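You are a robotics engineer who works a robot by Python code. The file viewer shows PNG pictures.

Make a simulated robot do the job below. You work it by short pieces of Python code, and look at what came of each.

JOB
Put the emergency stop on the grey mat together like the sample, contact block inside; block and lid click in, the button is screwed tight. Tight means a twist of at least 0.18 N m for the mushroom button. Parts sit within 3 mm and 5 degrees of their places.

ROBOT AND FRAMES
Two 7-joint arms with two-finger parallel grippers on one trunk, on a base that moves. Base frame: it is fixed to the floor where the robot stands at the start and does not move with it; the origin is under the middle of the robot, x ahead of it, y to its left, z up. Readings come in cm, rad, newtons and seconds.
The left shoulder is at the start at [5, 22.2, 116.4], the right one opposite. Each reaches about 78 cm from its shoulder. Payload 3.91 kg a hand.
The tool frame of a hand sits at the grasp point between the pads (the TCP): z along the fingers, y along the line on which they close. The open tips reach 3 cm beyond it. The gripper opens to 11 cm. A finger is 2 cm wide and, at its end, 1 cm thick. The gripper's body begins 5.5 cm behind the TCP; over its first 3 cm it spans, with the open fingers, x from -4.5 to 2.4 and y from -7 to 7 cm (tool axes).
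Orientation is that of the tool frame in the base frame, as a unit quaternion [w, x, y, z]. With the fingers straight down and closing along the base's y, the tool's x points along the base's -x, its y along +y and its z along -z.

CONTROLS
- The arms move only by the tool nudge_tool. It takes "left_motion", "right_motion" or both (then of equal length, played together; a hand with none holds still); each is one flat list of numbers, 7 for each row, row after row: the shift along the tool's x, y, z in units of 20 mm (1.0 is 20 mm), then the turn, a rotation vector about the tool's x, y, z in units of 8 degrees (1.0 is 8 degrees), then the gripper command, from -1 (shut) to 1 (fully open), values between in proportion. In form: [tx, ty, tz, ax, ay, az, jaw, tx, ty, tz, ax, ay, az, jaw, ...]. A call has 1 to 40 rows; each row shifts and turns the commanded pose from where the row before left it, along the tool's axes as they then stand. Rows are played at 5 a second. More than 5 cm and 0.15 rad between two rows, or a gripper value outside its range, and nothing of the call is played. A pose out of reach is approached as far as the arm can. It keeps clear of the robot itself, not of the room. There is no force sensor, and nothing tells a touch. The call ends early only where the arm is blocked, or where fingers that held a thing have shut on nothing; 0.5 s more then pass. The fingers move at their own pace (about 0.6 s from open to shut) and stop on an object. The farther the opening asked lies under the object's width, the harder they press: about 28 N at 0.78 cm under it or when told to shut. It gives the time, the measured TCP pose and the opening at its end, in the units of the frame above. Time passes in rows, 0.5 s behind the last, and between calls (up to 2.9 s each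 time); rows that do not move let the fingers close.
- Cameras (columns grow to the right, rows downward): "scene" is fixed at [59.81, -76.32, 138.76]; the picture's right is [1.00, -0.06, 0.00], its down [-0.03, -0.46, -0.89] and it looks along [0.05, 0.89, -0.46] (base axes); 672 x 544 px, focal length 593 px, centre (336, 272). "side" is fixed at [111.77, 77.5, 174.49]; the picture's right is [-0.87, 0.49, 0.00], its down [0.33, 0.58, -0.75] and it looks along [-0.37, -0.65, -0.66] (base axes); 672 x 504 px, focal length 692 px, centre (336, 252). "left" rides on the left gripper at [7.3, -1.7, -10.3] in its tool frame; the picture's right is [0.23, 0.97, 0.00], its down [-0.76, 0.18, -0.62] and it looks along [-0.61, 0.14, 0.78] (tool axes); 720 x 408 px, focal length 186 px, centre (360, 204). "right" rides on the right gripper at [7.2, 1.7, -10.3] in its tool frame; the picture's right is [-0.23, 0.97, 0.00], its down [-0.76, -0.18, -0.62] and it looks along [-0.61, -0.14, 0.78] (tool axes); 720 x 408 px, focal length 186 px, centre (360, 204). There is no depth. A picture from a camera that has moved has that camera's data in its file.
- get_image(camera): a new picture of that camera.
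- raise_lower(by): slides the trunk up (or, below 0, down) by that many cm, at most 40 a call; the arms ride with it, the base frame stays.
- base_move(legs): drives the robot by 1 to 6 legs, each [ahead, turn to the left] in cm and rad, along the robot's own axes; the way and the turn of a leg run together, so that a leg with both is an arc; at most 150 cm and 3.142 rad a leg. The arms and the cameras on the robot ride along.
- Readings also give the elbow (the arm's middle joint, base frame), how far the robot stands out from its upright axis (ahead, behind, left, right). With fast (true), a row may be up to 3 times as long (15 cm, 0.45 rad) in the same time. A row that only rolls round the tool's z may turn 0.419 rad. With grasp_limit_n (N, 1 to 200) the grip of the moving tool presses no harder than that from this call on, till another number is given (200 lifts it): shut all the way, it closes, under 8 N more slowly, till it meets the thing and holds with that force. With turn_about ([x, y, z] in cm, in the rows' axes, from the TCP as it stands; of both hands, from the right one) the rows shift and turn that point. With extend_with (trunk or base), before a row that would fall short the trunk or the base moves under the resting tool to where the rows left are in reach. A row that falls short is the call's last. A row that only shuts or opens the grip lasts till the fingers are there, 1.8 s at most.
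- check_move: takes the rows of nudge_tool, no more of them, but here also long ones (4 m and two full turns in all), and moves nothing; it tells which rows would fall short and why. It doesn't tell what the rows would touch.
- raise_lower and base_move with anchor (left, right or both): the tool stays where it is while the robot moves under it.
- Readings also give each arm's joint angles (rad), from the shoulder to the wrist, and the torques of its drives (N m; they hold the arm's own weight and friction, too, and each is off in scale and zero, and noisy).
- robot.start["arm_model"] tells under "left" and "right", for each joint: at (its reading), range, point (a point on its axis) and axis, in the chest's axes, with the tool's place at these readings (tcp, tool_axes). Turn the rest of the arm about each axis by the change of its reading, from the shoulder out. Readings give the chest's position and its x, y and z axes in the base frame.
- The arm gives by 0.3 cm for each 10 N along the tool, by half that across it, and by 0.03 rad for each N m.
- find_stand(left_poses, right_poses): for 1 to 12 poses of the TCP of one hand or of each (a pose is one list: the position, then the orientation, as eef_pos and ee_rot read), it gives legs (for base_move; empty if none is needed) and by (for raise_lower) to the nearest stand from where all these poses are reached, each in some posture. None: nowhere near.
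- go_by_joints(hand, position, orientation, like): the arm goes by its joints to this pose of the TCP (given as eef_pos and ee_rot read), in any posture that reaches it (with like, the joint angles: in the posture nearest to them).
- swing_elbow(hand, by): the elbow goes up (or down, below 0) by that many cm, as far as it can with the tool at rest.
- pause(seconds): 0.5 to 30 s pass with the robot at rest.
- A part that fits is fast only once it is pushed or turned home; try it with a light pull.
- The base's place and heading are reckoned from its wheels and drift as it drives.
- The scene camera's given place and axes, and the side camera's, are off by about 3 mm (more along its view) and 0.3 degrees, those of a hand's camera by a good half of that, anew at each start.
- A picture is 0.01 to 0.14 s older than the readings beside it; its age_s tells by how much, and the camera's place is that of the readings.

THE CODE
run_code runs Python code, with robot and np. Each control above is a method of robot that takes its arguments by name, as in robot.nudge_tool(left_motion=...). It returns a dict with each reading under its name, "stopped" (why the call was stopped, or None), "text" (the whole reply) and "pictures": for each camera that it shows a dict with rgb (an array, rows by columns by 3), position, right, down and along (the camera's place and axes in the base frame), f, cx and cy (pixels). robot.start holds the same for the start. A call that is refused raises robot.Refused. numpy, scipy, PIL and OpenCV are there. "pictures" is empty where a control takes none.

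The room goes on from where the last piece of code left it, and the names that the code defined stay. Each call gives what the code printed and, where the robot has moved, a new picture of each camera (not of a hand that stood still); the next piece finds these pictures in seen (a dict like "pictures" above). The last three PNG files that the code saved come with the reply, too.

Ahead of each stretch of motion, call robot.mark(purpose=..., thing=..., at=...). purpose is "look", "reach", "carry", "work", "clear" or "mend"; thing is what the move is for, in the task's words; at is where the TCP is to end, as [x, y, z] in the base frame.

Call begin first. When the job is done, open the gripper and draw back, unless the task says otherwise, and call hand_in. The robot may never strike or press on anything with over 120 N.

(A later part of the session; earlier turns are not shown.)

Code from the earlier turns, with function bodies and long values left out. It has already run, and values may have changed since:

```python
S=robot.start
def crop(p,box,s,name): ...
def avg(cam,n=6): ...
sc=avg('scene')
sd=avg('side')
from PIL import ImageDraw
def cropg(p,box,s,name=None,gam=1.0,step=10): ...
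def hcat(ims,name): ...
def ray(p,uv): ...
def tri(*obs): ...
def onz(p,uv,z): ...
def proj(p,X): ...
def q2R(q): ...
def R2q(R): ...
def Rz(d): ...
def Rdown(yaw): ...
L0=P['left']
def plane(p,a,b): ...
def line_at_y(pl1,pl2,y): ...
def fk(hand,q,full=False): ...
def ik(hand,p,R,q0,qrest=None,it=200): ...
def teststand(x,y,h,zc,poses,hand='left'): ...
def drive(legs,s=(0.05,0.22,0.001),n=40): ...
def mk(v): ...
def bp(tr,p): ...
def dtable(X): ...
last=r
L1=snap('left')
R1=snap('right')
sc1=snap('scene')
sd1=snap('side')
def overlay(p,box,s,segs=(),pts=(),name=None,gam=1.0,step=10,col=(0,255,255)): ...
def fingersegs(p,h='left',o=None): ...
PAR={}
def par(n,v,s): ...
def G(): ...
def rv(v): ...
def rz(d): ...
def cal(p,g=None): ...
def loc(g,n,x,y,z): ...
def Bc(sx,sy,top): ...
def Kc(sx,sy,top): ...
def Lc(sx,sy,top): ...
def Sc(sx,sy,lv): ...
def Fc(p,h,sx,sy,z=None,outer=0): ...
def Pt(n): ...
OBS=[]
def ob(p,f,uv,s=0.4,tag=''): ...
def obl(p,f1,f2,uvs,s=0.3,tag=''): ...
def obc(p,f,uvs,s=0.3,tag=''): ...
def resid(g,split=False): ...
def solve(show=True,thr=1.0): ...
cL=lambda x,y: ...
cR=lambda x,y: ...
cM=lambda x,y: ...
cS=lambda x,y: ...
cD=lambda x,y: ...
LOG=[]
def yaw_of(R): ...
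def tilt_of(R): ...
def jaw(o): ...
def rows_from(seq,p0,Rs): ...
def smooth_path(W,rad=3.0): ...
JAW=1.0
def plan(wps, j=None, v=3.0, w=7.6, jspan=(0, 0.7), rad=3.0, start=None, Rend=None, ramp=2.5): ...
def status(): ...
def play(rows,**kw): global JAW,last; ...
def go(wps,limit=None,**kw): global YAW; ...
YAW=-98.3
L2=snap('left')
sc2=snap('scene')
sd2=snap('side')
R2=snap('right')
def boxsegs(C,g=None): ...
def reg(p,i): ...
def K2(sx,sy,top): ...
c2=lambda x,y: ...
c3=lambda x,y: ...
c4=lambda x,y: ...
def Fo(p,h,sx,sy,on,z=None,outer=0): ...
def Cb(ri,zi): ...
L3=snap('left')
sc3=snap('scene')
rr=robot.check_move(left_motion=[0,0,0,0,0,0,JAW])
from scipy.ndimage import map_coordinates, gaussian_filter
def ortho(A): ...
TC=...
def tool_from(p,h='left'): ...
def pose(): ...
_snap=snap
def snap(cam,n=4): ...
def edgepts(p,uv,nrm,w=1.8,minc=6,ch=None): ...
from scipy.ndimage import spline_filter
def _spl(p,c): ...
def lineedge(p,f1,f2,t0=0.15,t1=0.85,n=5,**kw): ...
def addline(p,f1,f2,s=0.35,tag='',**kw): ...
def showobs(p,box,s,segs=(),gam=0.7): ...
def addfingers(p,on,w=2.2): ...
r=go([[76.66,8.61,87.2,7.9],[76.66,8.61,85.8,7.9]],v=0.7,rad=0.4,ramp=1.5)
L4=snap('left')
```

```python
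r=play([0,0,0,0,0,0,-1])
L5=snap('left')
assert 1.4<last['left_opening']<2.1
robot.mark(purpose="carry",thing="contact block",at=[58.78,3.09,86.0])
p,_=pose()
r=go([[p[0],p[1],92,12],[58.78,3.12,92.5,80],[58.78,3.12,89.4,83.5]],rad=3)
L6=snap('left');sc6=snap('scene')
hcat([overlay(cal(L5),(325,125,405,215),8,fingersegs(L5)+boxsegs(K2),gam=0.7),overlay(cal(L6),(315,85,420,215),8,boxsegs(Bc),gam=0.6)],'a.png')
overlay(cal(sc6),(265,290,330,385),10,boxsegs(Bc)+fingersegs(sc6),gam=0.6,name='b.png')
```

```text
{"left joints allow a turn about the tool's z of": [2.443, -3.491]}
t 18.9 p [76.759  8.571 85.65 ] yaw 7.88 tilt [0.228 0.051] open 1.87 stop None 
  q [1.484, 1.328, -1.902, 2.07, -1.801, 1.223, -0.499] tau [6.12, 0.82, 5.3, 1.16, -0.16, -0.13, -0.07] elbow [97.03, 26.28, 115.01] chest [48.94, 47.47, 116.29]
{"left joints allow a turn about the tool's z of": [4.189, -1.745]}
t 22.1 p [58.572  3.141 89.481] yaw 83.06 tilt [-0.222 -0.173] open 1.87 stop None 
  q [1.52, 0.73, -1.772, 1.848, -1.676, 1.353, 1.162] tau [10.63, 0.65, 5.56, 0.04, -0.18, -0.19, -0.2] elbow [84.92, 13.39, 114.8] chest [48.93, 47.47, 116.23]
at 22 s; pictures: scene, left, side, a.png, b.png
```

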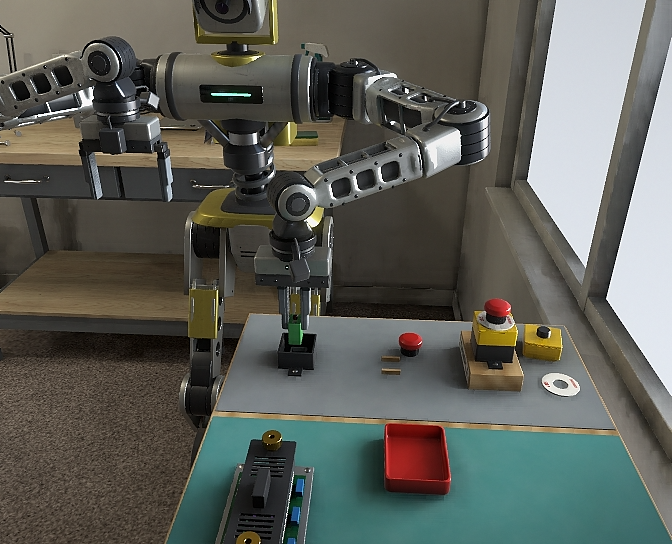

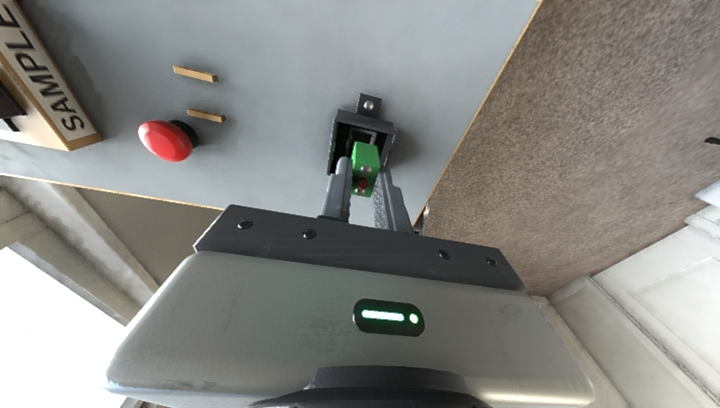

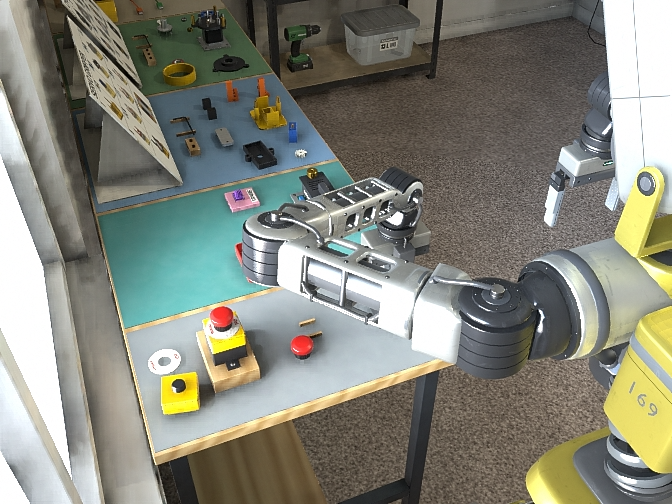

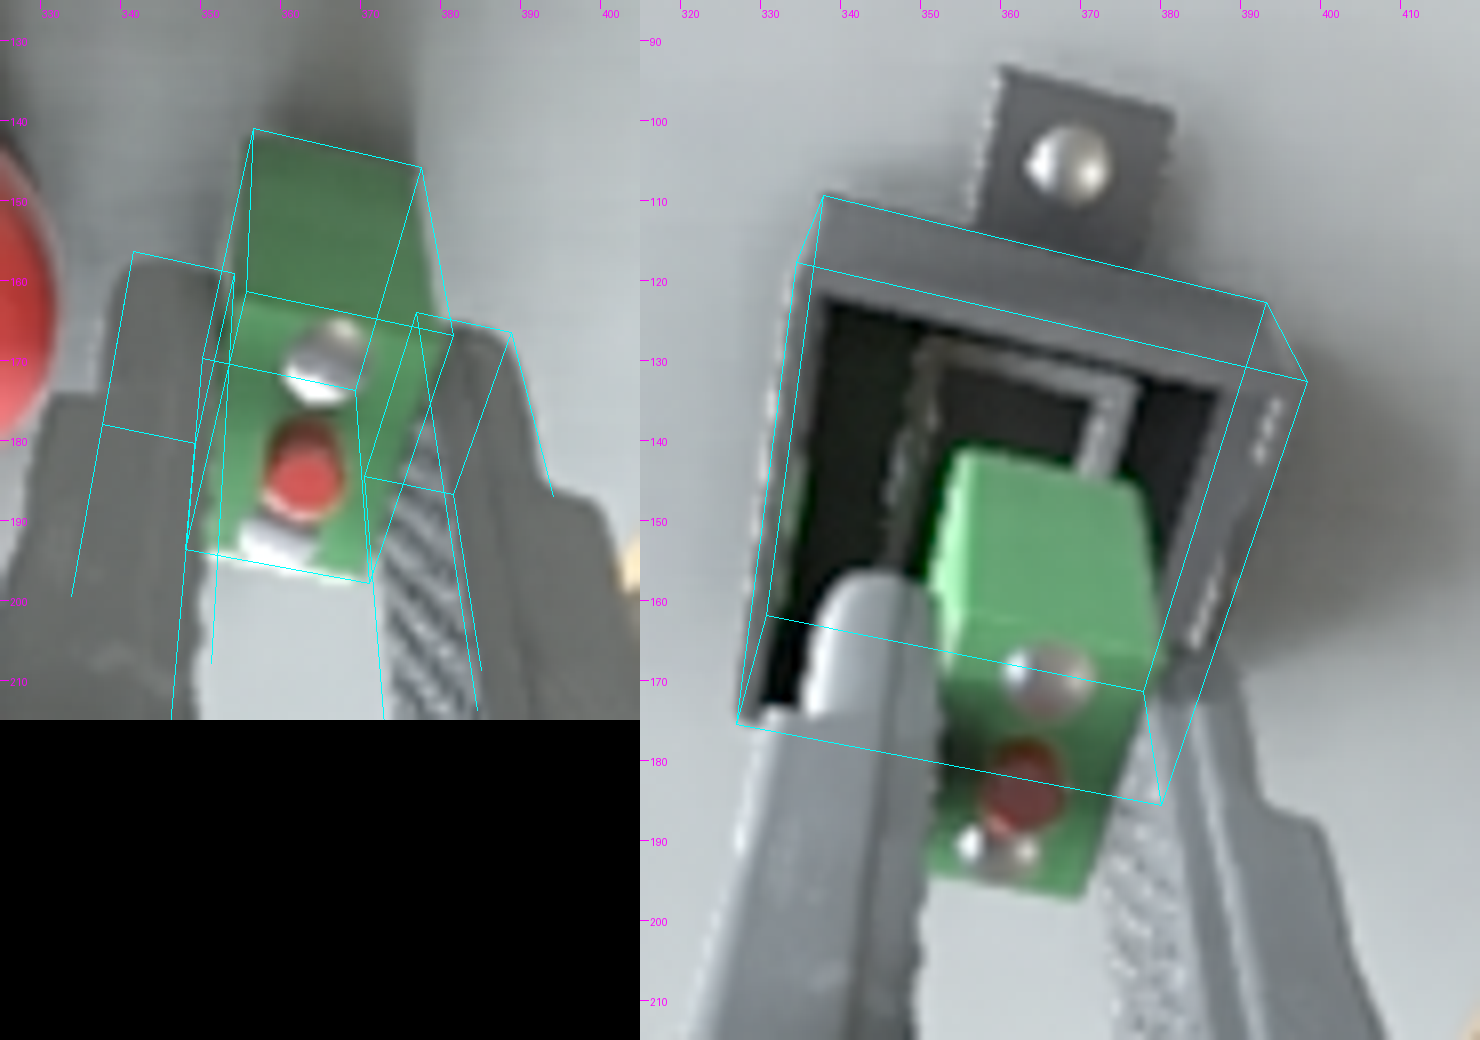

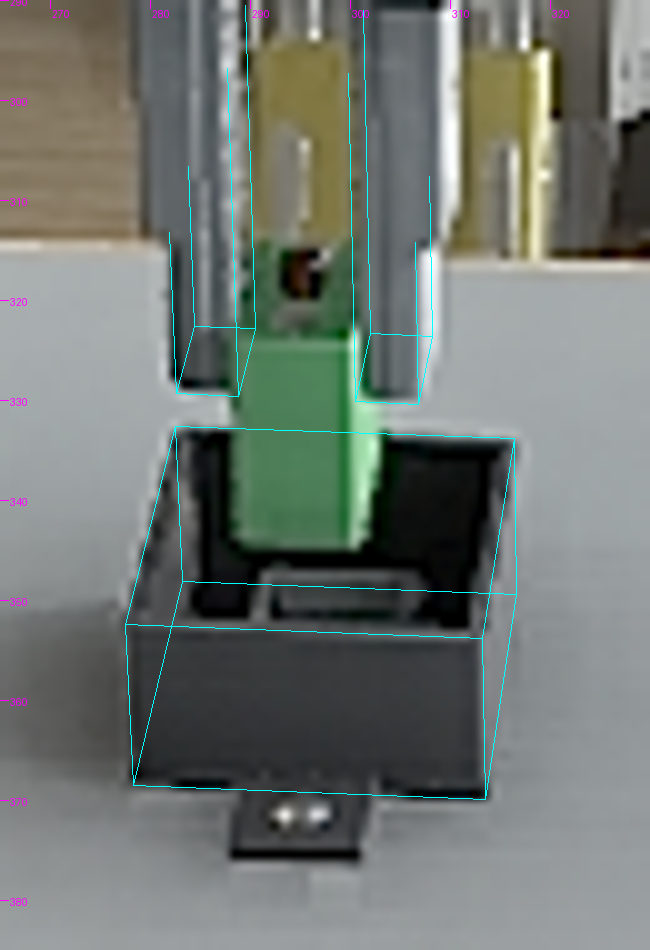

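```python
def tp(p,g):
    t,R=p['left_p'],p['left_R'];i=p.get('id')
    if i and 'n_'+i in g:
        n=g['n_'+i];c=t+R@TC['left'][0];Q=rv(n[3:]);return c+n[:3]+Q@(t-c),Q@R
    return t,R
def reg(i,*ps):
    for p in ps:p['id']=i
    par('n_'+i,np.zeros(6),np.array([.035,.035,.035,.05,.05,.05]))
def Fc(p,h,sx,sy,z=None,outer=0):
    def f(g):
        t,R=tp(p,g) if h=='left' else (p['right_p'],p['right_R'])
        return t+R@np.array([sx*g['fing'][0],sy*(p[h+'_o']/2+g['fing'][1]+outer),g['fing'][2] if z is None else z])
    return f
reg('L1',L1);reg('L2',L2,sc2);reg('L3',L3,sc3);reg('L4',L4,L5);reg('L6',L6,sc6)
def Bp(fx): return lambda g: loc(g,'base',*fx(g))
par('wall',0.25,0.1);par('sock',[1.0,1.5,0.25,1.0],np.array([.2,.2,.1,.2]));par('sockoff',[0,0],0.03)
def Bi(sx,sy): return Bp(lambda g:(sx*(g['basedim'][0]-g['wall'][0]),sy*(g['basedim'][0]-g['wall'][0]),g['basedim'][1]))
def So(sx,sy,o=1): return Bp(lambda g:(g['sockoff'][0]+sx*(g['sock'][0]+o*g['sock'][2]),g['sockoff'][1]+sy*(g['sock'][1]+o*g['sock'][2]),g['sock'][3]))
for a,b in [((-1,-1,0),(-1,1,0)),((-1,1,0),(-1,1,1)),((-1,1,1),(1,1,1)),((-1,-1,1),(-1,1,1))]: addline(L4,K2(*a),K2(*b),tag='k2e')
addline(L4,K2(-1,-1,1),K2(1,-1,1),t0=0.7,t1=0.9,n=2)
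addline(L6,Bc(1,-1,0),Bc(-1,-1,0),t0=0.06,t1=0.27,n=3);addline(L6,Bc(1,-1,0),Bc(-1,-1,0),t0=0.76,t1=0.95,n=3)
addline(L6,Bc(-1,-1,1),Bc(-1,1,1),t0=0.05,t1=0.55,n=5);addline(L6,Bc(1,-1,1),Bc(1,1,1),t0=0.7,t1=0.95,n=3)
addline(L6,Bi(1,-1),Bi(-1,-1),t0=0.07,t1=0.8,n=7)
c6=lambda x,y:(315+(x-640)/8,85+y/8)
obl(L6,So(-1,-1,1),So(-1,1,1),[c6(1137,400),c6(1119,470)],0.4);obl(L6,So(1,-1,1),So(1,1,1),[c6(917,350),c6(893,470),c6(880,550)],0.5)
obl(L6,So(1,-1,1),So(-1,-1,1),[c6(970,342),c6(1050,360),c6(1120,376)],0.4);obl(L6,So(1,-1,0),So(-1,-1,0),[c6(970,368),c6(1030,381),c6(1085,394)],0.4)
ob(sc,So(-1,1),(270+252/12,322+298/12),0.5);ob(sc,So(1,1),(270+455/12,322+304/12),0.5)
ob(sd,So(1,-1),(360+(888-672)/12,276+320/12),0.5);ob(sd,So(-1,-1),(360+(1048-672)/12,276+280/12),0.5)
ob(L1,So(-1,-1),cL(217,590),0.5);ob(L1,So(1,-1),cL(362,614),0.5)
# block in the hand
par('hb',[0,0,0,0],np.array([0.3,0.05,0.3,0.3]))
def Hb(p,sx,sy,top):
    def f(g):
        t,R=tp(p,g);t5,R5=tp(L5,g);h=g['hb'];zb=t5[2]-g['mat'][0]
        return t+R@(np.array([h[0],h[1],2.5])+rv([0,h[2],h[3]])@np.array([sx*g['blkdim'][0],sy*g['blkdim'][1],zb-2.5-top*g['blkdim'][2]]))
    return f
PAR['hb'][0][0]=0.06
addline(L6,Hb(L6,1,-1,0),Hb(L6,1,1,0),tag='hb');addline(L6,Hb(L6,1,1,0),Hb(L6,1,1,1),t0=0.3,t1=0.85,n=4,tag='hb');addline(L6,Hb(L6,-1,-1,1),Hb(L6,-1,1,1),t0=0.3,tag='hb')
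addline(L5,Hb(L5,1,-1,1),Hb(L5,1,1,1),t0=0.1,t1=0.45,n=3,tag='hb')
addline(sc6,Hb(sc6,1,-1,0),Hb(sc6,1,1,0),n=3,t0=0.25,t1=0.75,tag='hb');addline(sc6,Hb(sc6,1,1,0),Hb(sc6,1,1,1),n=3,t0=0.2,t1=0.45,tag='hb')
solve(thr=0.9)
g=G()
def socksegs():
    g=G();cs=[(-1,-1),(1,-1),(1,1),(-1,1),(-1,-1)];return [[So(a,b,o)(g) for a,b in cs] for o in (0,1)]+[[Bi(a,b)(g) for a,b in cs]]
print('block bottom centre',Hb(L6,0,0,0)(g),'socket',So(0,0)(g),'yaw',yaw_of(tp(L6,g)[1])-g['hb'][3]-90)
hcat([showobs(L6,(315,95,420,205),8,boxsegs(Bc)+socksegs()+boxsegs(lambda a,b,c:Hb(L6,a,b,c)),gam=0.6),showobs(sc6,(265,300,330,385),10,boxsegs(Bc)+socksegs()+boxsegs(lambda a,b,c:Hb(L6,a,b,c)),gam=0.6)],'a.png')
```

```text
t_scene [-0.009  0.215  0.028] +- [0.276 0.235 0.39 ]
r_scene [-0.182  0.246 -0.145] +- [0.138 0.161 0.113]
f_scene [0.] +- [0.002]
t_side [ 0.019  0.056 -0.195] +- [0.277 0.256 0.396]
r_side [ 0.16  -0.027 -0.181] +- [0.138 0.144 0.161]
f_side [-0.] +- [0.002]
t_left [-0.208  0.093 -0.448] +- [0.025 0.037 0.082]
r_left [-0.273 -0.115 -0.029] +- [0.104 0.088 0.068]
f_left [0.001] +- [0.002]
t_right [ 0.084  0.212 -0.078] +- [0.108 0.115 0.149]
r_right [-0.129  0.043 -0.124] +- [0.138 0.141 0.115]
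f_right [0.] +- [0.002]
drift [ 0.254 -0.858  0.415] +- [0.316 0.397 0.208]
mat [80.172] +- [0.081]
base [58.828  3.023 -6.481] +- [0.026 0.031 0.199]
basedim [2.836 3.148] +- [0.01  0.038]
blk [71.321  8.855 -2.707] +- [0.035 0.033 0.566]
blkdim [1.432 0.971 3.988] +- [0.01  0.007 0.023]
lid [ 99.633   3.429 -18.471] +- [0.09  0.064 0.335]
liddim [2.889 3.167 1.1   0.95 ] +- [0.017 0.052 0.3   0.3  ]
smp [89.718 -0.547 -6.287] +- [0.066 0.053 0.32 ]
smpdim [3.041 6.048 8.768] +- [0.054 0.053 0.053]
fing [0.973 0.091 3.013] +- [0.012 0.025 0.039]
blk2 [76.673  8.591  7.927] +- [0.038 0.024 0.311]
o2 [0.096] +- [0.046]
btn [77.597  4.194  0.   ] +- [0.047 0.043 0.01 ]
btndim [2.076 2.434 1.514 2.976 1.35 ] +- [0.028 0.089 0.031 0.064 0.4  ]
o1 [-0.02] +- [0.05]
o3 [-0.089] +- [0.047]
n_L1 [ 0.007 -0.    -0.01   0.002 -0.015 -0.019] +- [0.029 0.032 0.033 0.047 0.045 0.048]
n_L2 [-0.012 -0.011 -0.002 -0.008  0.025 -0.006] +- [0.028 0.024 0.031 0.047 0.046 0.049]
n_L3 [ 0.04  -0.008  0.022 -0.011 -0.038 -0.008] +- [0.025 0.024 0.033 0.048 0.047 0.049]
n_L4 [-0.04   0.023 -0.008  0.019  0.008  0.014] +- [0.025 0.024 0.029 0.048 0.047 0.049]
n_L6 [-0.02  -0.004  0.001  0.     0.007  0.008] +- [0.027 0.03  0.03  0.048 0.048 0.049]
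wall [0.308] +- [0.021]
sock [1.104 1.519 0.307 1.151] +- [0.034 0.036 0.03  0.054]
sockoff [-0.029 -0.008] +- [0.018 0.028]
hb [ 0.09  -0.02   0.431 -0.085] +- [0.035 0.019 0.225 0.29 ]
  res right None  [509.286 154.714] [ 1.785 -0.093]
  res left L1 f [431.782 178.984] [ 2.673 -0.43   0.767]
  res left L2 f [334.977 159.416] [0.151 0.749 1.148 1.647]
  res left L3 f [344.543 185.887] [-1.721]
  res left L3 k2e [358.056 140.459] [-0.703 -1.609  0.285 -0.421]
  res left L4 k2e [381.242 171.732] [-1.639 -1.64  -1.542 -0.043]
cost 429.8 n 419
block bottom centre [58.534  3.007 84.012] socket [58.798  3.018 81.323] yaw -6.849278951306545
at 22 s; pictures: a.png
```

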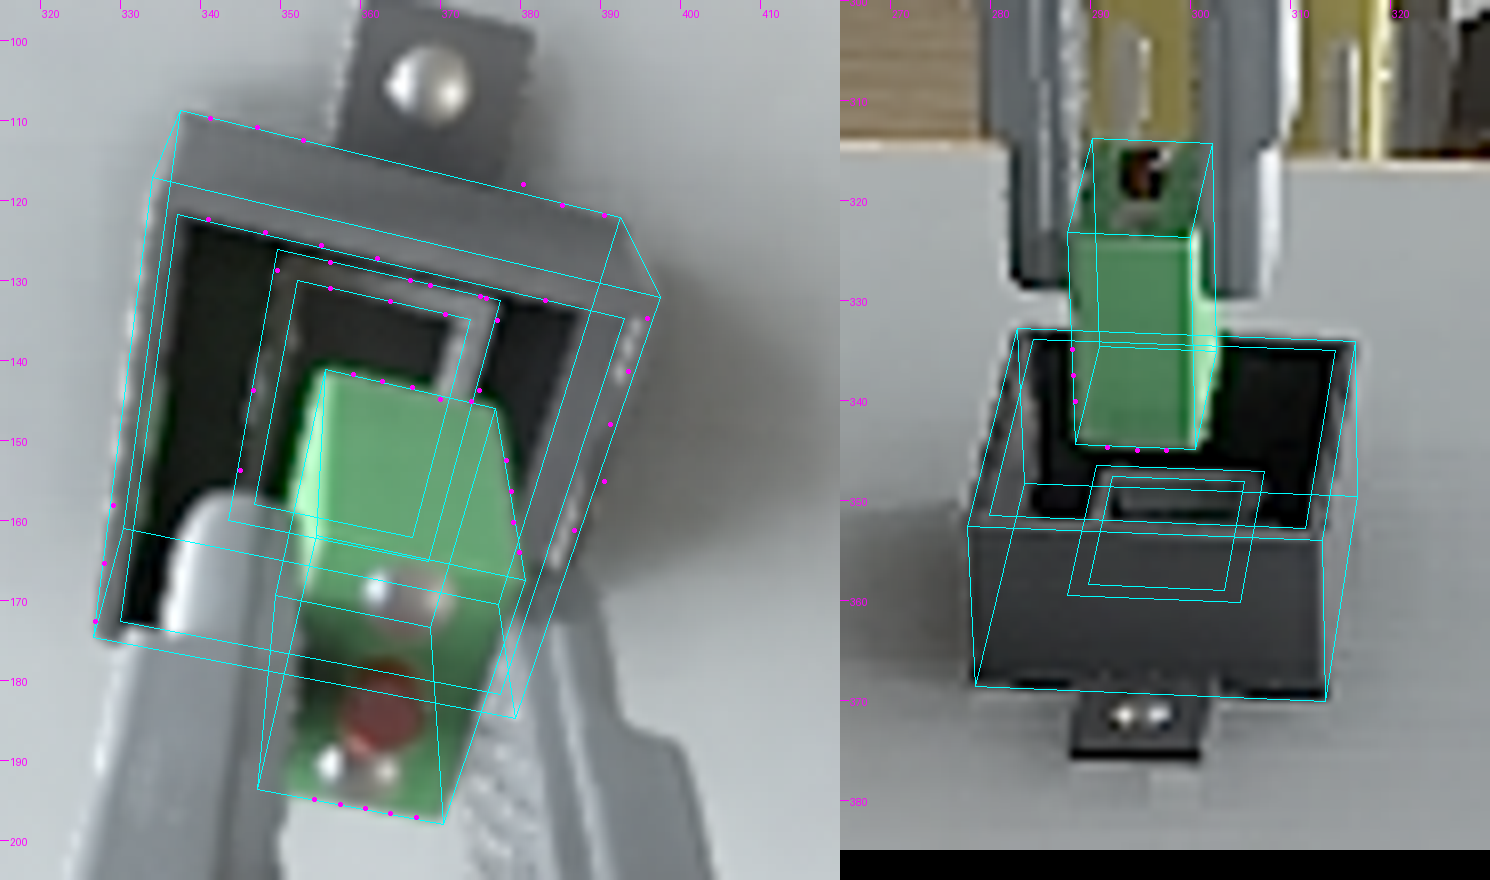

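```python
p,R=pose();y=yaw_of(R)
r=go([[p[0]+0.27,p[1]+0.01,p[2]-2.35,y+0.37]],v=0.9,ramp=1.5)
L7=snap('left');sc7=snap('scene')
def HB(p): return lambda a,b,c:Hb(p,a,b,c)
hcat([showobs(L7,(315,95,420,205),8,boxsegs(Bc)+socksegs(),gam=0.6),showobs(sc7,(265,300,330,385),10,boxsegs(Bc)+boxsegs(HB(L7)),gam=0.6)],'a.png')
print(Hb(L7,0,0,0)(G()))
```

```text
{"left joints allow a turn about the tool's z of": [4.189, -1.745]}
t 23.2 p [59.098  3.211 87.133] yaw 83.60 tilt [-0.024 -0.292] open 1.87 stop None 
  q [1.484, 0.728, -1.81, 1.827, -1.716, 1.299, 1.162] tau [10.51, -0.7, 5.37, 0.48, -0.18, -0.24, -0.17] elbow [84.82, 13.36, 114.08] chest [48.96, 47.32, 116.61]
[59.103  3.07  81.663]
at 23 s; pictures: scene, left, side, a.png
```

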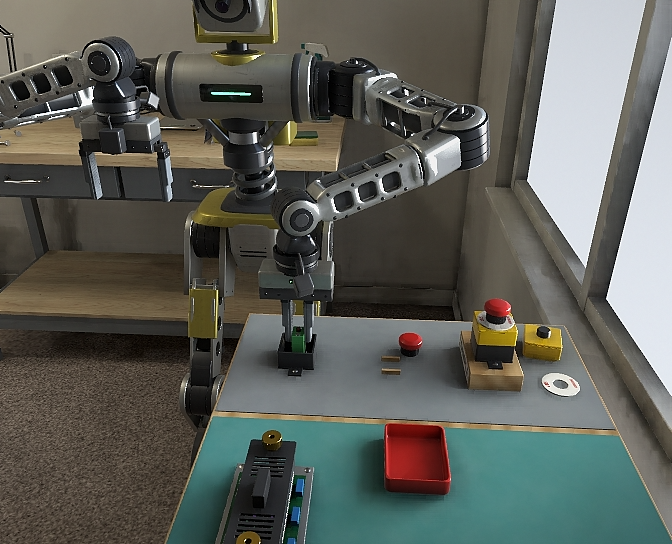

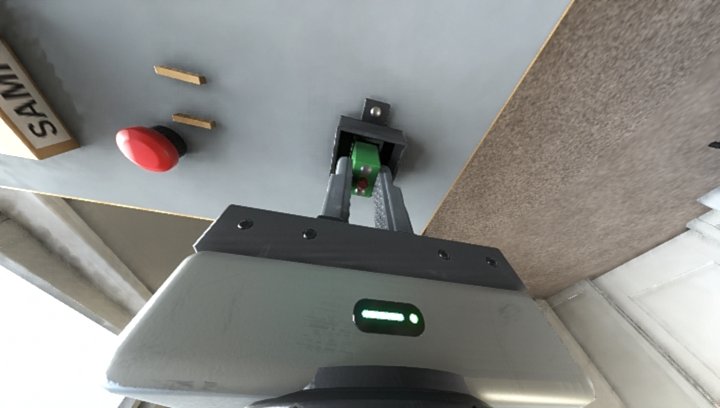

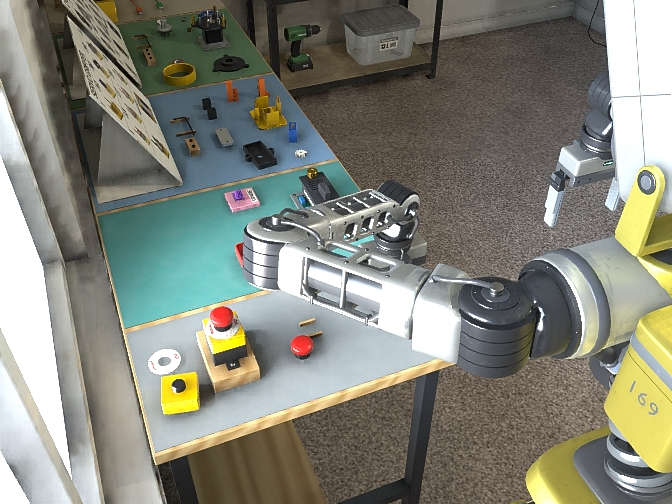

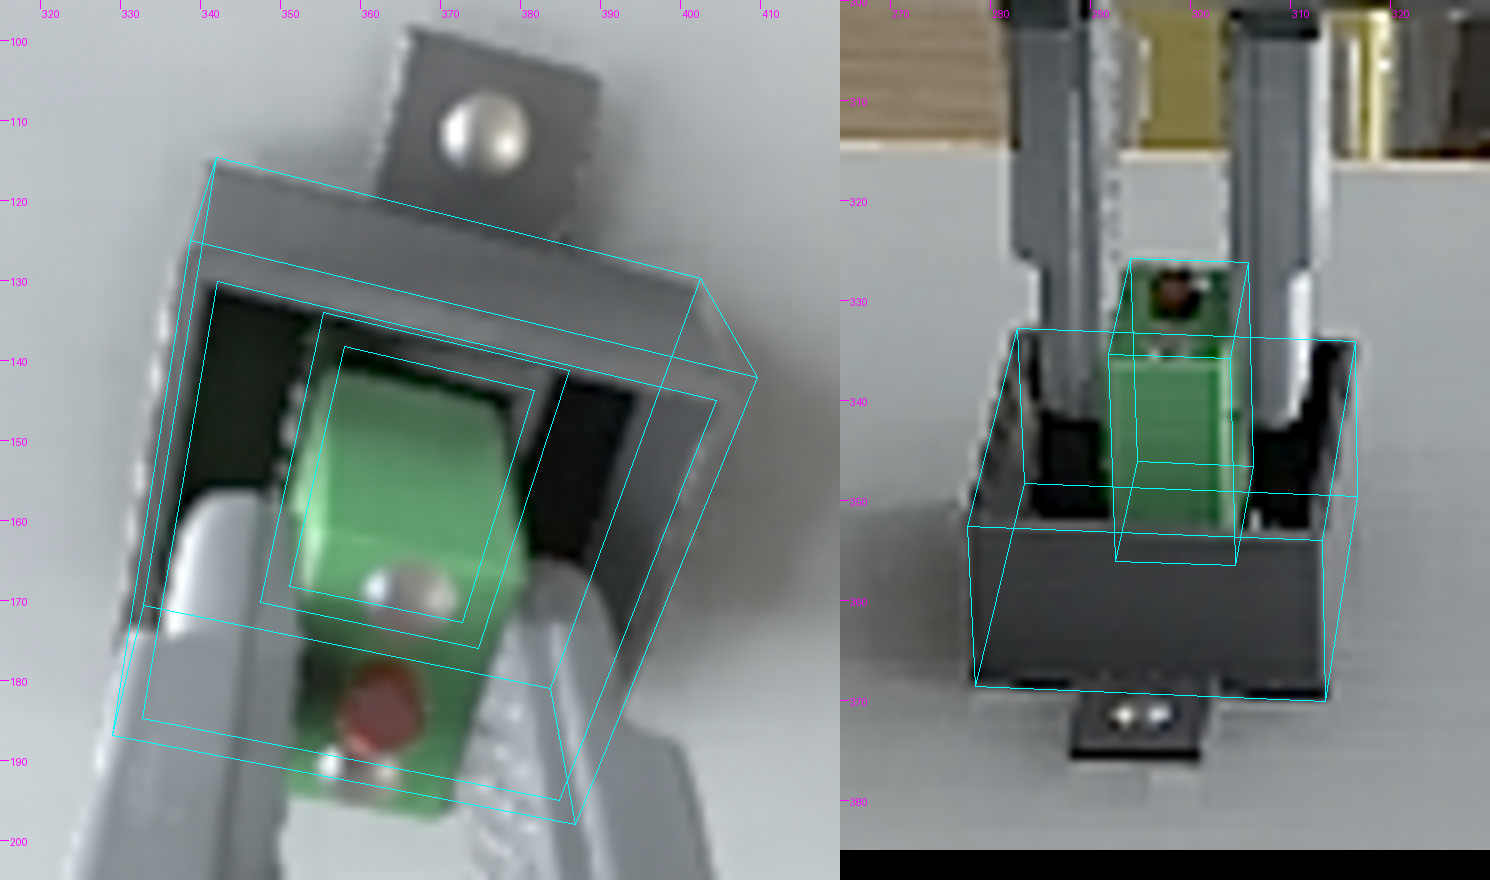

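```python
def rel(d,dyaw=0,n=2,j=None,hold=0,dtilt=(0,0),**kw):
    global YAW
    p,R=pose();j1=JAW if j is None else j
    seq=[(p+np.array(d)*(i+1)/n,rv(np.array([dtilt[0],dtilt[1],dyaw])*(i+1)/n)@R,j1) for i in range(n)];seq+=[seq[-1]]*hold
    YAW+=dyaw;return play(rows_from(seq,p,R),**kw)
r=rel([-0.18,-0.035,-0.15],n=2)
L8=snap('left');sc8=snap('scene')
hcat([showobs(L8,(315,95,420,205),8,boxsegs(Bc)+socksegs(),gam=0.6),showobs(sc8,(265,300,330,385),10,boxsegs(Bc)+boxsegs(HB(L8)),gam=0.6)],'a.png')
print(Hb(L8,0,0,0)(G()))
```

```text
{"left joints allow a turn about the tool's z of": [4.189, -1.745]}
t 23.9 p [58.854  3.263 86.938] yaw 83.59 tilt [-0.049 -0.173] open 1.87 stop None 
  q [1.48, 0.721, -1.81, 1.824, -1.719, 1.297, 1.166] tau [10.5, -0.69, 5.74, 0.01, -0.19, -0.22, -0.08] elbow [84.92, 13.24, 114.15] chest [48.96, 47.33, 116.61]
[58.857  3.133 81.468]
at 24 s; pictures: scene, side, a.png
```

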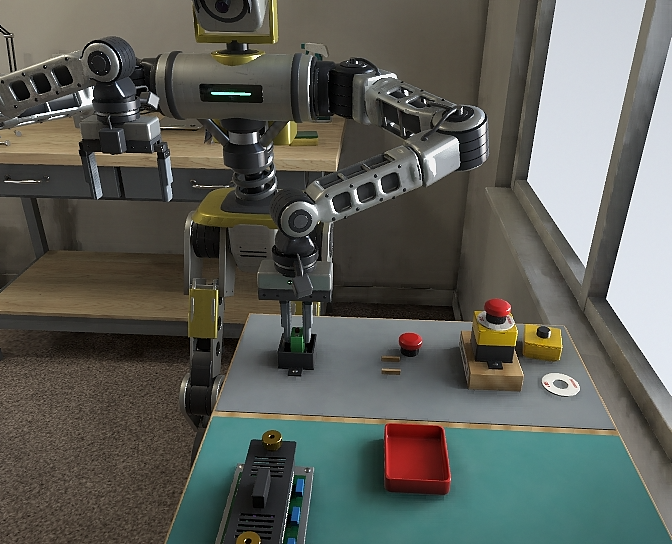

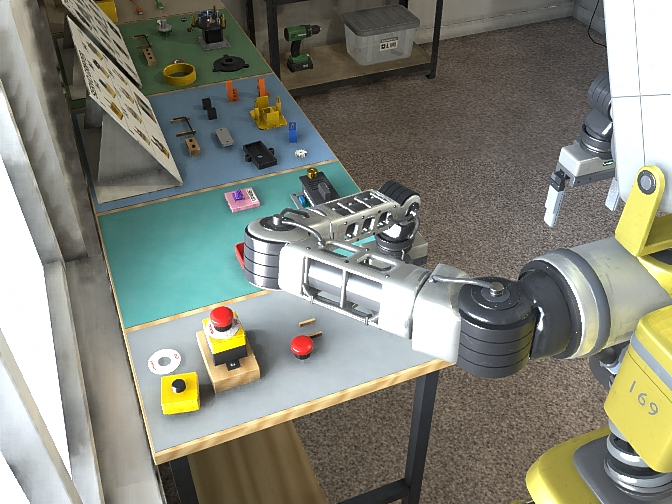

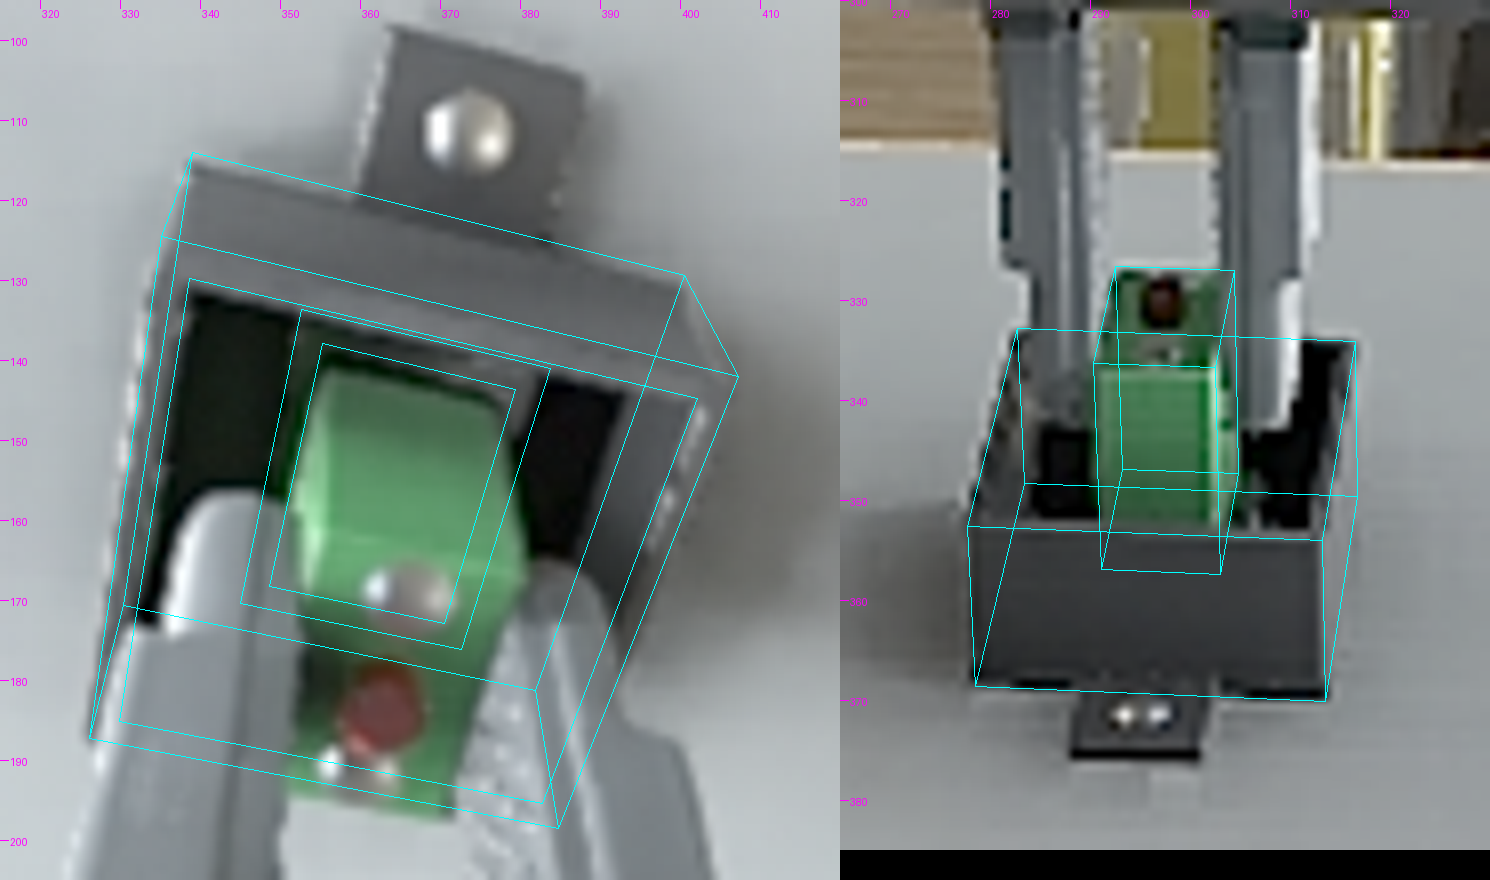

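```python
par('tab',[1.05,4.85,0.3],0.2)
def Tb(sx,sy,far=1): return Bp(lambda g:(sx*g['tab'][0],sy*(g['tab'][1] if far else g['basedim'][0]),g['tab'][2]))
def Tb0(sx,sy): return Bp(lambda g:(sx*g['tab'][0],sy*g['tab'][1],0))
def reg(i,*ps):
    for p in ps:p['id']=i
    par('n_'+i,np.zeros(6),np.array([.06,.06,.06,.07,.07,.07]))
for k in PAR:
    if k.startswith('n_'): PAR[k][2]=np.array([.06,.06,.06,.07,.07,.07])
def baseedges83(p,w=2.2):
    addline(p,Bc(1,-1,0),Bc(-1,-1,0),t0=0.06,t1=0.27,n=3,w=w);addline(p,Bc(1,-1,0),Bc(-1,-1,0),t0=0.76,t1=0.95,n=3,w=w)
    addline(p,Bc(-1,-1,1),Bc(-1,1,1),t0=0.05,t1=0.55,n=5);addline(p,Bc(1,-1,1),Bc(1,1,1),t0=0.2,t1=0.7,n=5)
    addline(p,Bi(1,-1),Bi(-1,-1),t0=0.05,t1=0.2,n=3,w=w)
    addline(p,Tb0(1,-1),Tb0(-1,-1),n=4,w=2.8);addline(p,Tb(1,-1),Tb(1,-1,0),n=4);addline(p,Tb(-1,-1),Tb(-1,-1,0),n=4)
reg('L7',L7,sc7);reg('L8',L8,sc8)
for p in (L7,L8): baseedges83(p)
p=L6;addline(p,Tb0(1,-1),Tb0(-1,-1),n=4,w=2.8);addline(p,Tb(1,-1),Tb(1,-1,0),n=4);addline(p,Tb(-1,-1),Tb(-1,-1,0),n=4)
import time;t0=time.time()
solve(show=['t_left','r_left','base','basedim','tab','hb','n_L6','n_L7','n_L8','mat','sock','sockoff'],thr=1.2);print(time.time()-t0)
g=G()
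for p in (L6,L7,L8): print(Hb(p,0,0,0)(g)-So(0,0)(g),yaw_of(tp(p,g)[1])-g['hb'][3]-90-g['base'][2])
def tabsegs(): g=G();return [[Tb(1,s,0)(g),Tb(1,s)(g),Tb(-1,s)(g),Tb(-1,s,0)(g)] for s in(-1,1)]
hcat([showobs(p,(315,90,420,205),7,boxsegs(Bc)+socksegs()+tabsegs(),gam=0.6) for p in (L7,L8)],'a.png')
```

```text
t_left [-0.207  0.098 -0.443] +- [0.027 0.039 0.08 ]
r_left [-0.256 -0.114 -0.051] +- [0.113 0.096 0.07 ]
mat [80.202] +- [0.082]
base [58.828  3.049 -6.71 ] +- [0.027 0.034 0.152]
basedim [2.836 3.142] +- [0.01  0.038]
n_L6 [ 0.003 -0.021  0.054 -0.009 -0.038  0.054] +- [0.033 0.036 0.041 0.066 0.066 0.067]
sock [1.104 1.545 0.308 1.115] +- [0.034 0.035 0.03  0.053]
sockoff [-0.008 -0.007] +- [0.017 0.028]
hb [ 0.093 -0.018  0.446 -0.078] +- [0.038 0.02  0.226 0.29 ]
tab [1.036 4.741 0.583] +- [0.01  0.021 0.103]
n_L7 [-0.069 -0.025 -0.01  -0.032  0.029  0.014] +- [0.032 0.035 0.046 0.066 0.067 0.067]
n_L8 [-0.02   0.001 -0.088  0.017  0.012 -0.032] +- [0.031 0.035 0.045 0.067 0.067 0.067]
  res right None  [509.286 154.714] [ 1.717 -0.128]
  res left L1 f [431.782 178.984] [ 2.639 -0.465  0.731]
  res left L3 f [344.543 185.887] [-1.728]
  res left L4 k2e [381.242 171.732] [-1.66  -1.66  -1.56  -0.061]
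  res left L8  [407.138 145.195] [-0.627  2.037  1.902 -0.034]
  res left L8  [368.204  94.673] [-1.796 -2.912 -2.028 -1.945]
cost 671.4 n 492
10.472879648208618
[-0.258 -0.06   2.756] -0.10069579030328146
[ 0.202 -0.01   0.341] 0.3998111368957451
[0.016 0.093 0.075] 0.3488829485672893
at 24 s; pictures: a.png
```

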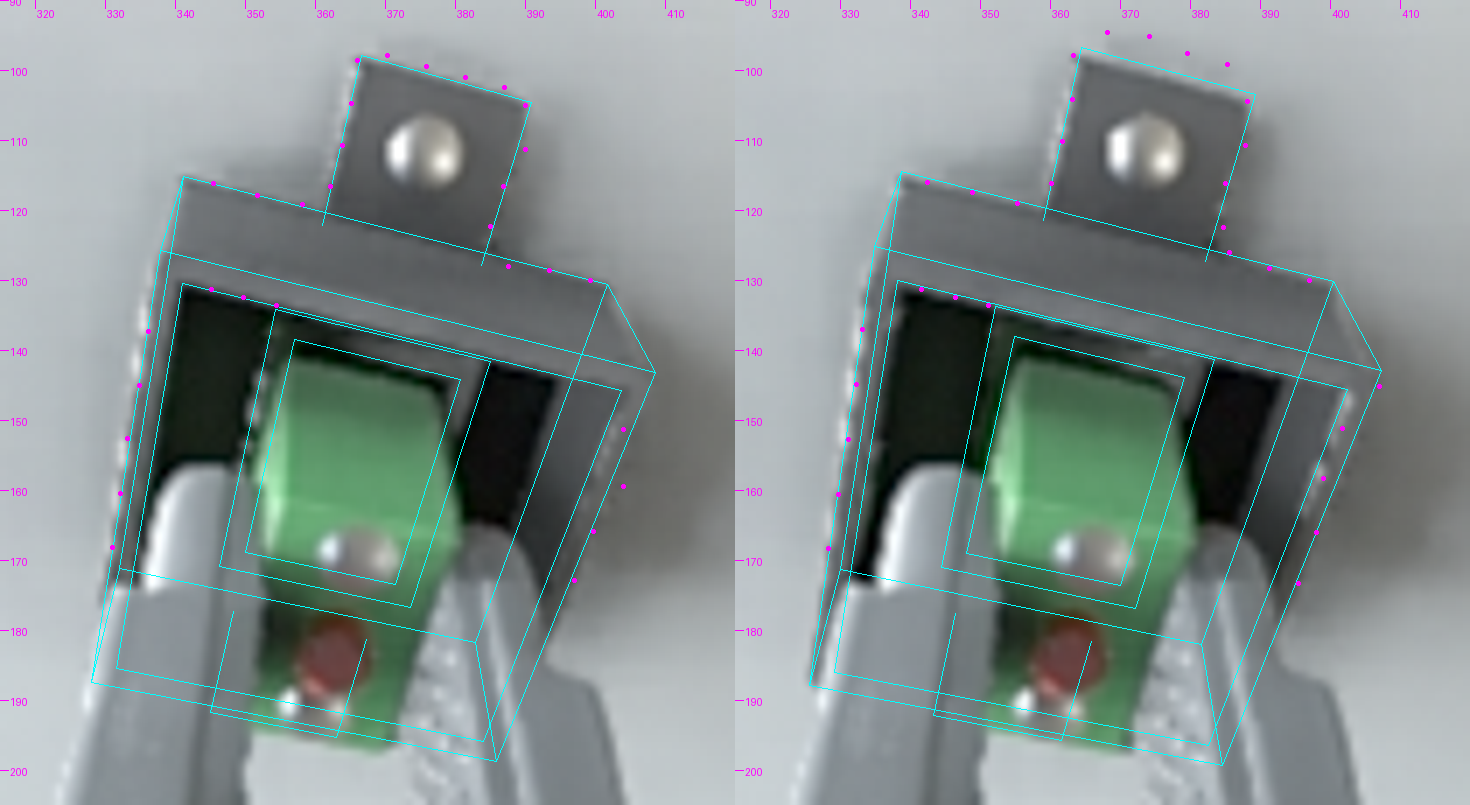

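```python
OBS[:]=[o for o in OBS if not (o[1] is L7 or o[1] is L8 or (o[1] is L6 and o[3][:,1].max()<118 and 355<o[3][:,0].min() and o[3][:,0].max()<384))]
PAR['tab'][0][:]=[1.02,4.63,0.3];PAR['tab'][1][:]=[1.02,4.63,0.3]
for p in (L7,L8): baseedges83(p,w=1.8)
p=L6;addline(p,Tb0(1,-1),Tb0(-1,-1),n=4);addline(p,Tb(1,-1),Tb(1,-1,0),n=4);addline(p,Tb(-1,-1),Tb(-1,-1,0),n=4)
def prune(k=1.3):
    rs=resid(G(),True);n=0
    for i,(o,r) in enumerate(zip(list(OBS),rs)):
        if o[0]!='p' and (np.abs(r)>k).any(): n+=(np.abs(r)>k).sum();OBS[i]=o[:3]+(o[3][np.abs(r)<=k],)+o[4:]
    OBS[:]=[o for o in OBS if len(o[3])];print('pruned',n)
solve(show=[],thr=9);prune()
solve(show=['t_left','r_left','base','basedim','tab','hb','n_L6','n_L7','n_L8','mat','sock','sockoff'],thr=1.2)
g=G()
for p in (L6,L7,L8): print(Hb(p,0,0,0)(g)-So(0,0)(g),yaw_of(tp(p,g)[1])-g['hb'][3]-90-g['base'][2])
hcat([showobs(p,(315,90,420,205),7,boxsegs(Bc)+socksegs()+tabsegs(),gam=0.6) for p in (L6,L8)],'a.png')
```

```text
cost 519.0 n 489
pruned 13
t_left [-0.196  0.098 -0.46 ] +- [0.027 0.038 0.081]
r_left [-0.268 -0.168 -0.013] +- [0.113 0.096 0.07 ]
mat [80.204] +- [0.082]
base [58.828  3.047 -6.79 ] +- [0.027 0.034 0.151]
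basedim [2.837 3.135] +- [0.01  0.038]
n_L6 [-0.     0.011  0.015  0.006 -0.03   0.036] +- [0.033 0.036 0.041 0.066 0.066 0.067]
sock [1.102 1.524 0.308 1.13 ] +- [0.034 0.035 0.03  0.053]
sockoff [-0.008 -0.008] +- [0.017 0.028]
hb [ 0.085 -0.016  0.464 -0.072] +- [0.038 0.02  0.226 0.29 ]
tab [1.029 4.636 0.671] +- [0.009 0.019 0.101]
n_L7 [-0.074 -0.011 -0.051 -0.011  0.033  0.004] +- [0.032 0.035 0.045 0.066 0.067 0.067]
n_L8 [-0.027 -0.055  0.009 -0.019  0.006  0.002] +- [0.032 0.035 0.046 0.066 0.067 0.067]
cost 356.1 n 476
[-0.262 -0.015  2.695] -0.04421631787327662
[0.197 0.019 0.279] 0.4639346367342245
[0.005 0.036 0.144] 0.45795223185428036
at 24 s; pictures: a.png
```

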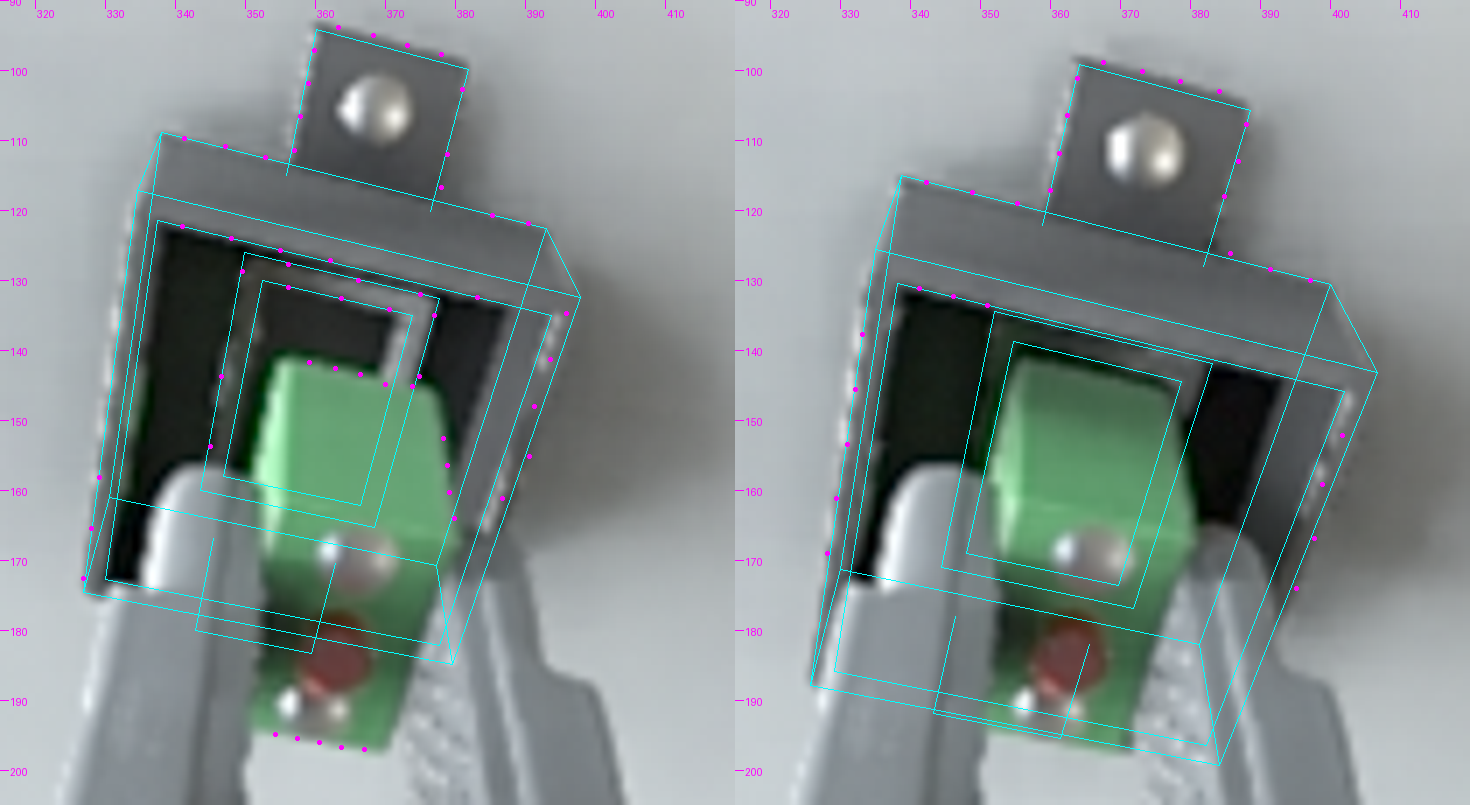

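```python
def wrench(base,lg=None,full=False):
    lg=lg or last;t,Rt,pts_,axs=fk('left',lg['left_joint angles'],True);A=np.array(lg['chest axes']).T
    Jv=A@np.cross(axs,t-pts_).T/100;Jw=A@axs.T;dt=np.array(lg['left_joint torques'])-np.array(base)
    F=np.linalg.lstsq(Jv.T,dt,rcond=None)[0];return F,dt
tau0=np.mean([l['left_joint torques'] for l in LOG[-3:]],0)
robot.mark(purpose="work",thing="contact block: press it home in the socket",at=[58.83,3.2,86.0])
r=rel([0,-0.03,-1.15],dyaw=-0.3,n=4)
print(wrench(tau0))
L9=snap('left');sc9=snap('scene')
hcat([showobs(L9,(315,95,420,205),8,boxsegs(Bc),gam=0.6),showobs(sc9,(265,300,330,385),10,boxsegs(HB(L9)),gam=0.6)],'a.png')
print(Hb(L9,0,0,0)(G())-[0,0,G()['mat'][0]])
```

```text
{"left joints allow a turn about the tool's z of": [4.189, -1.92]}
t 25.1 p [58.834  3.161 86.176] yaw 83.59 tilt [ 0.111 -0.016] open 1.87 stop None 
  q [1.463, 0.71, -1.817, 1.805, -1.731, 1.285, 1.162] tau [8.28, -0.85, 3.79, -0.22, -0.2, -0.47, -0.23] elbow [84.55, 13.2, 113.46] chest [49.04, 47.35, 116.66]
(array([-1.605, -0.978, -7.412]), array([-2.267, -0.603, -1.767, -0.397, -0.017, -0.253, -0.08 ]))
[58.849  3.049  0.504]
at 25 s; pictures: scene, left, side, a.png
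```

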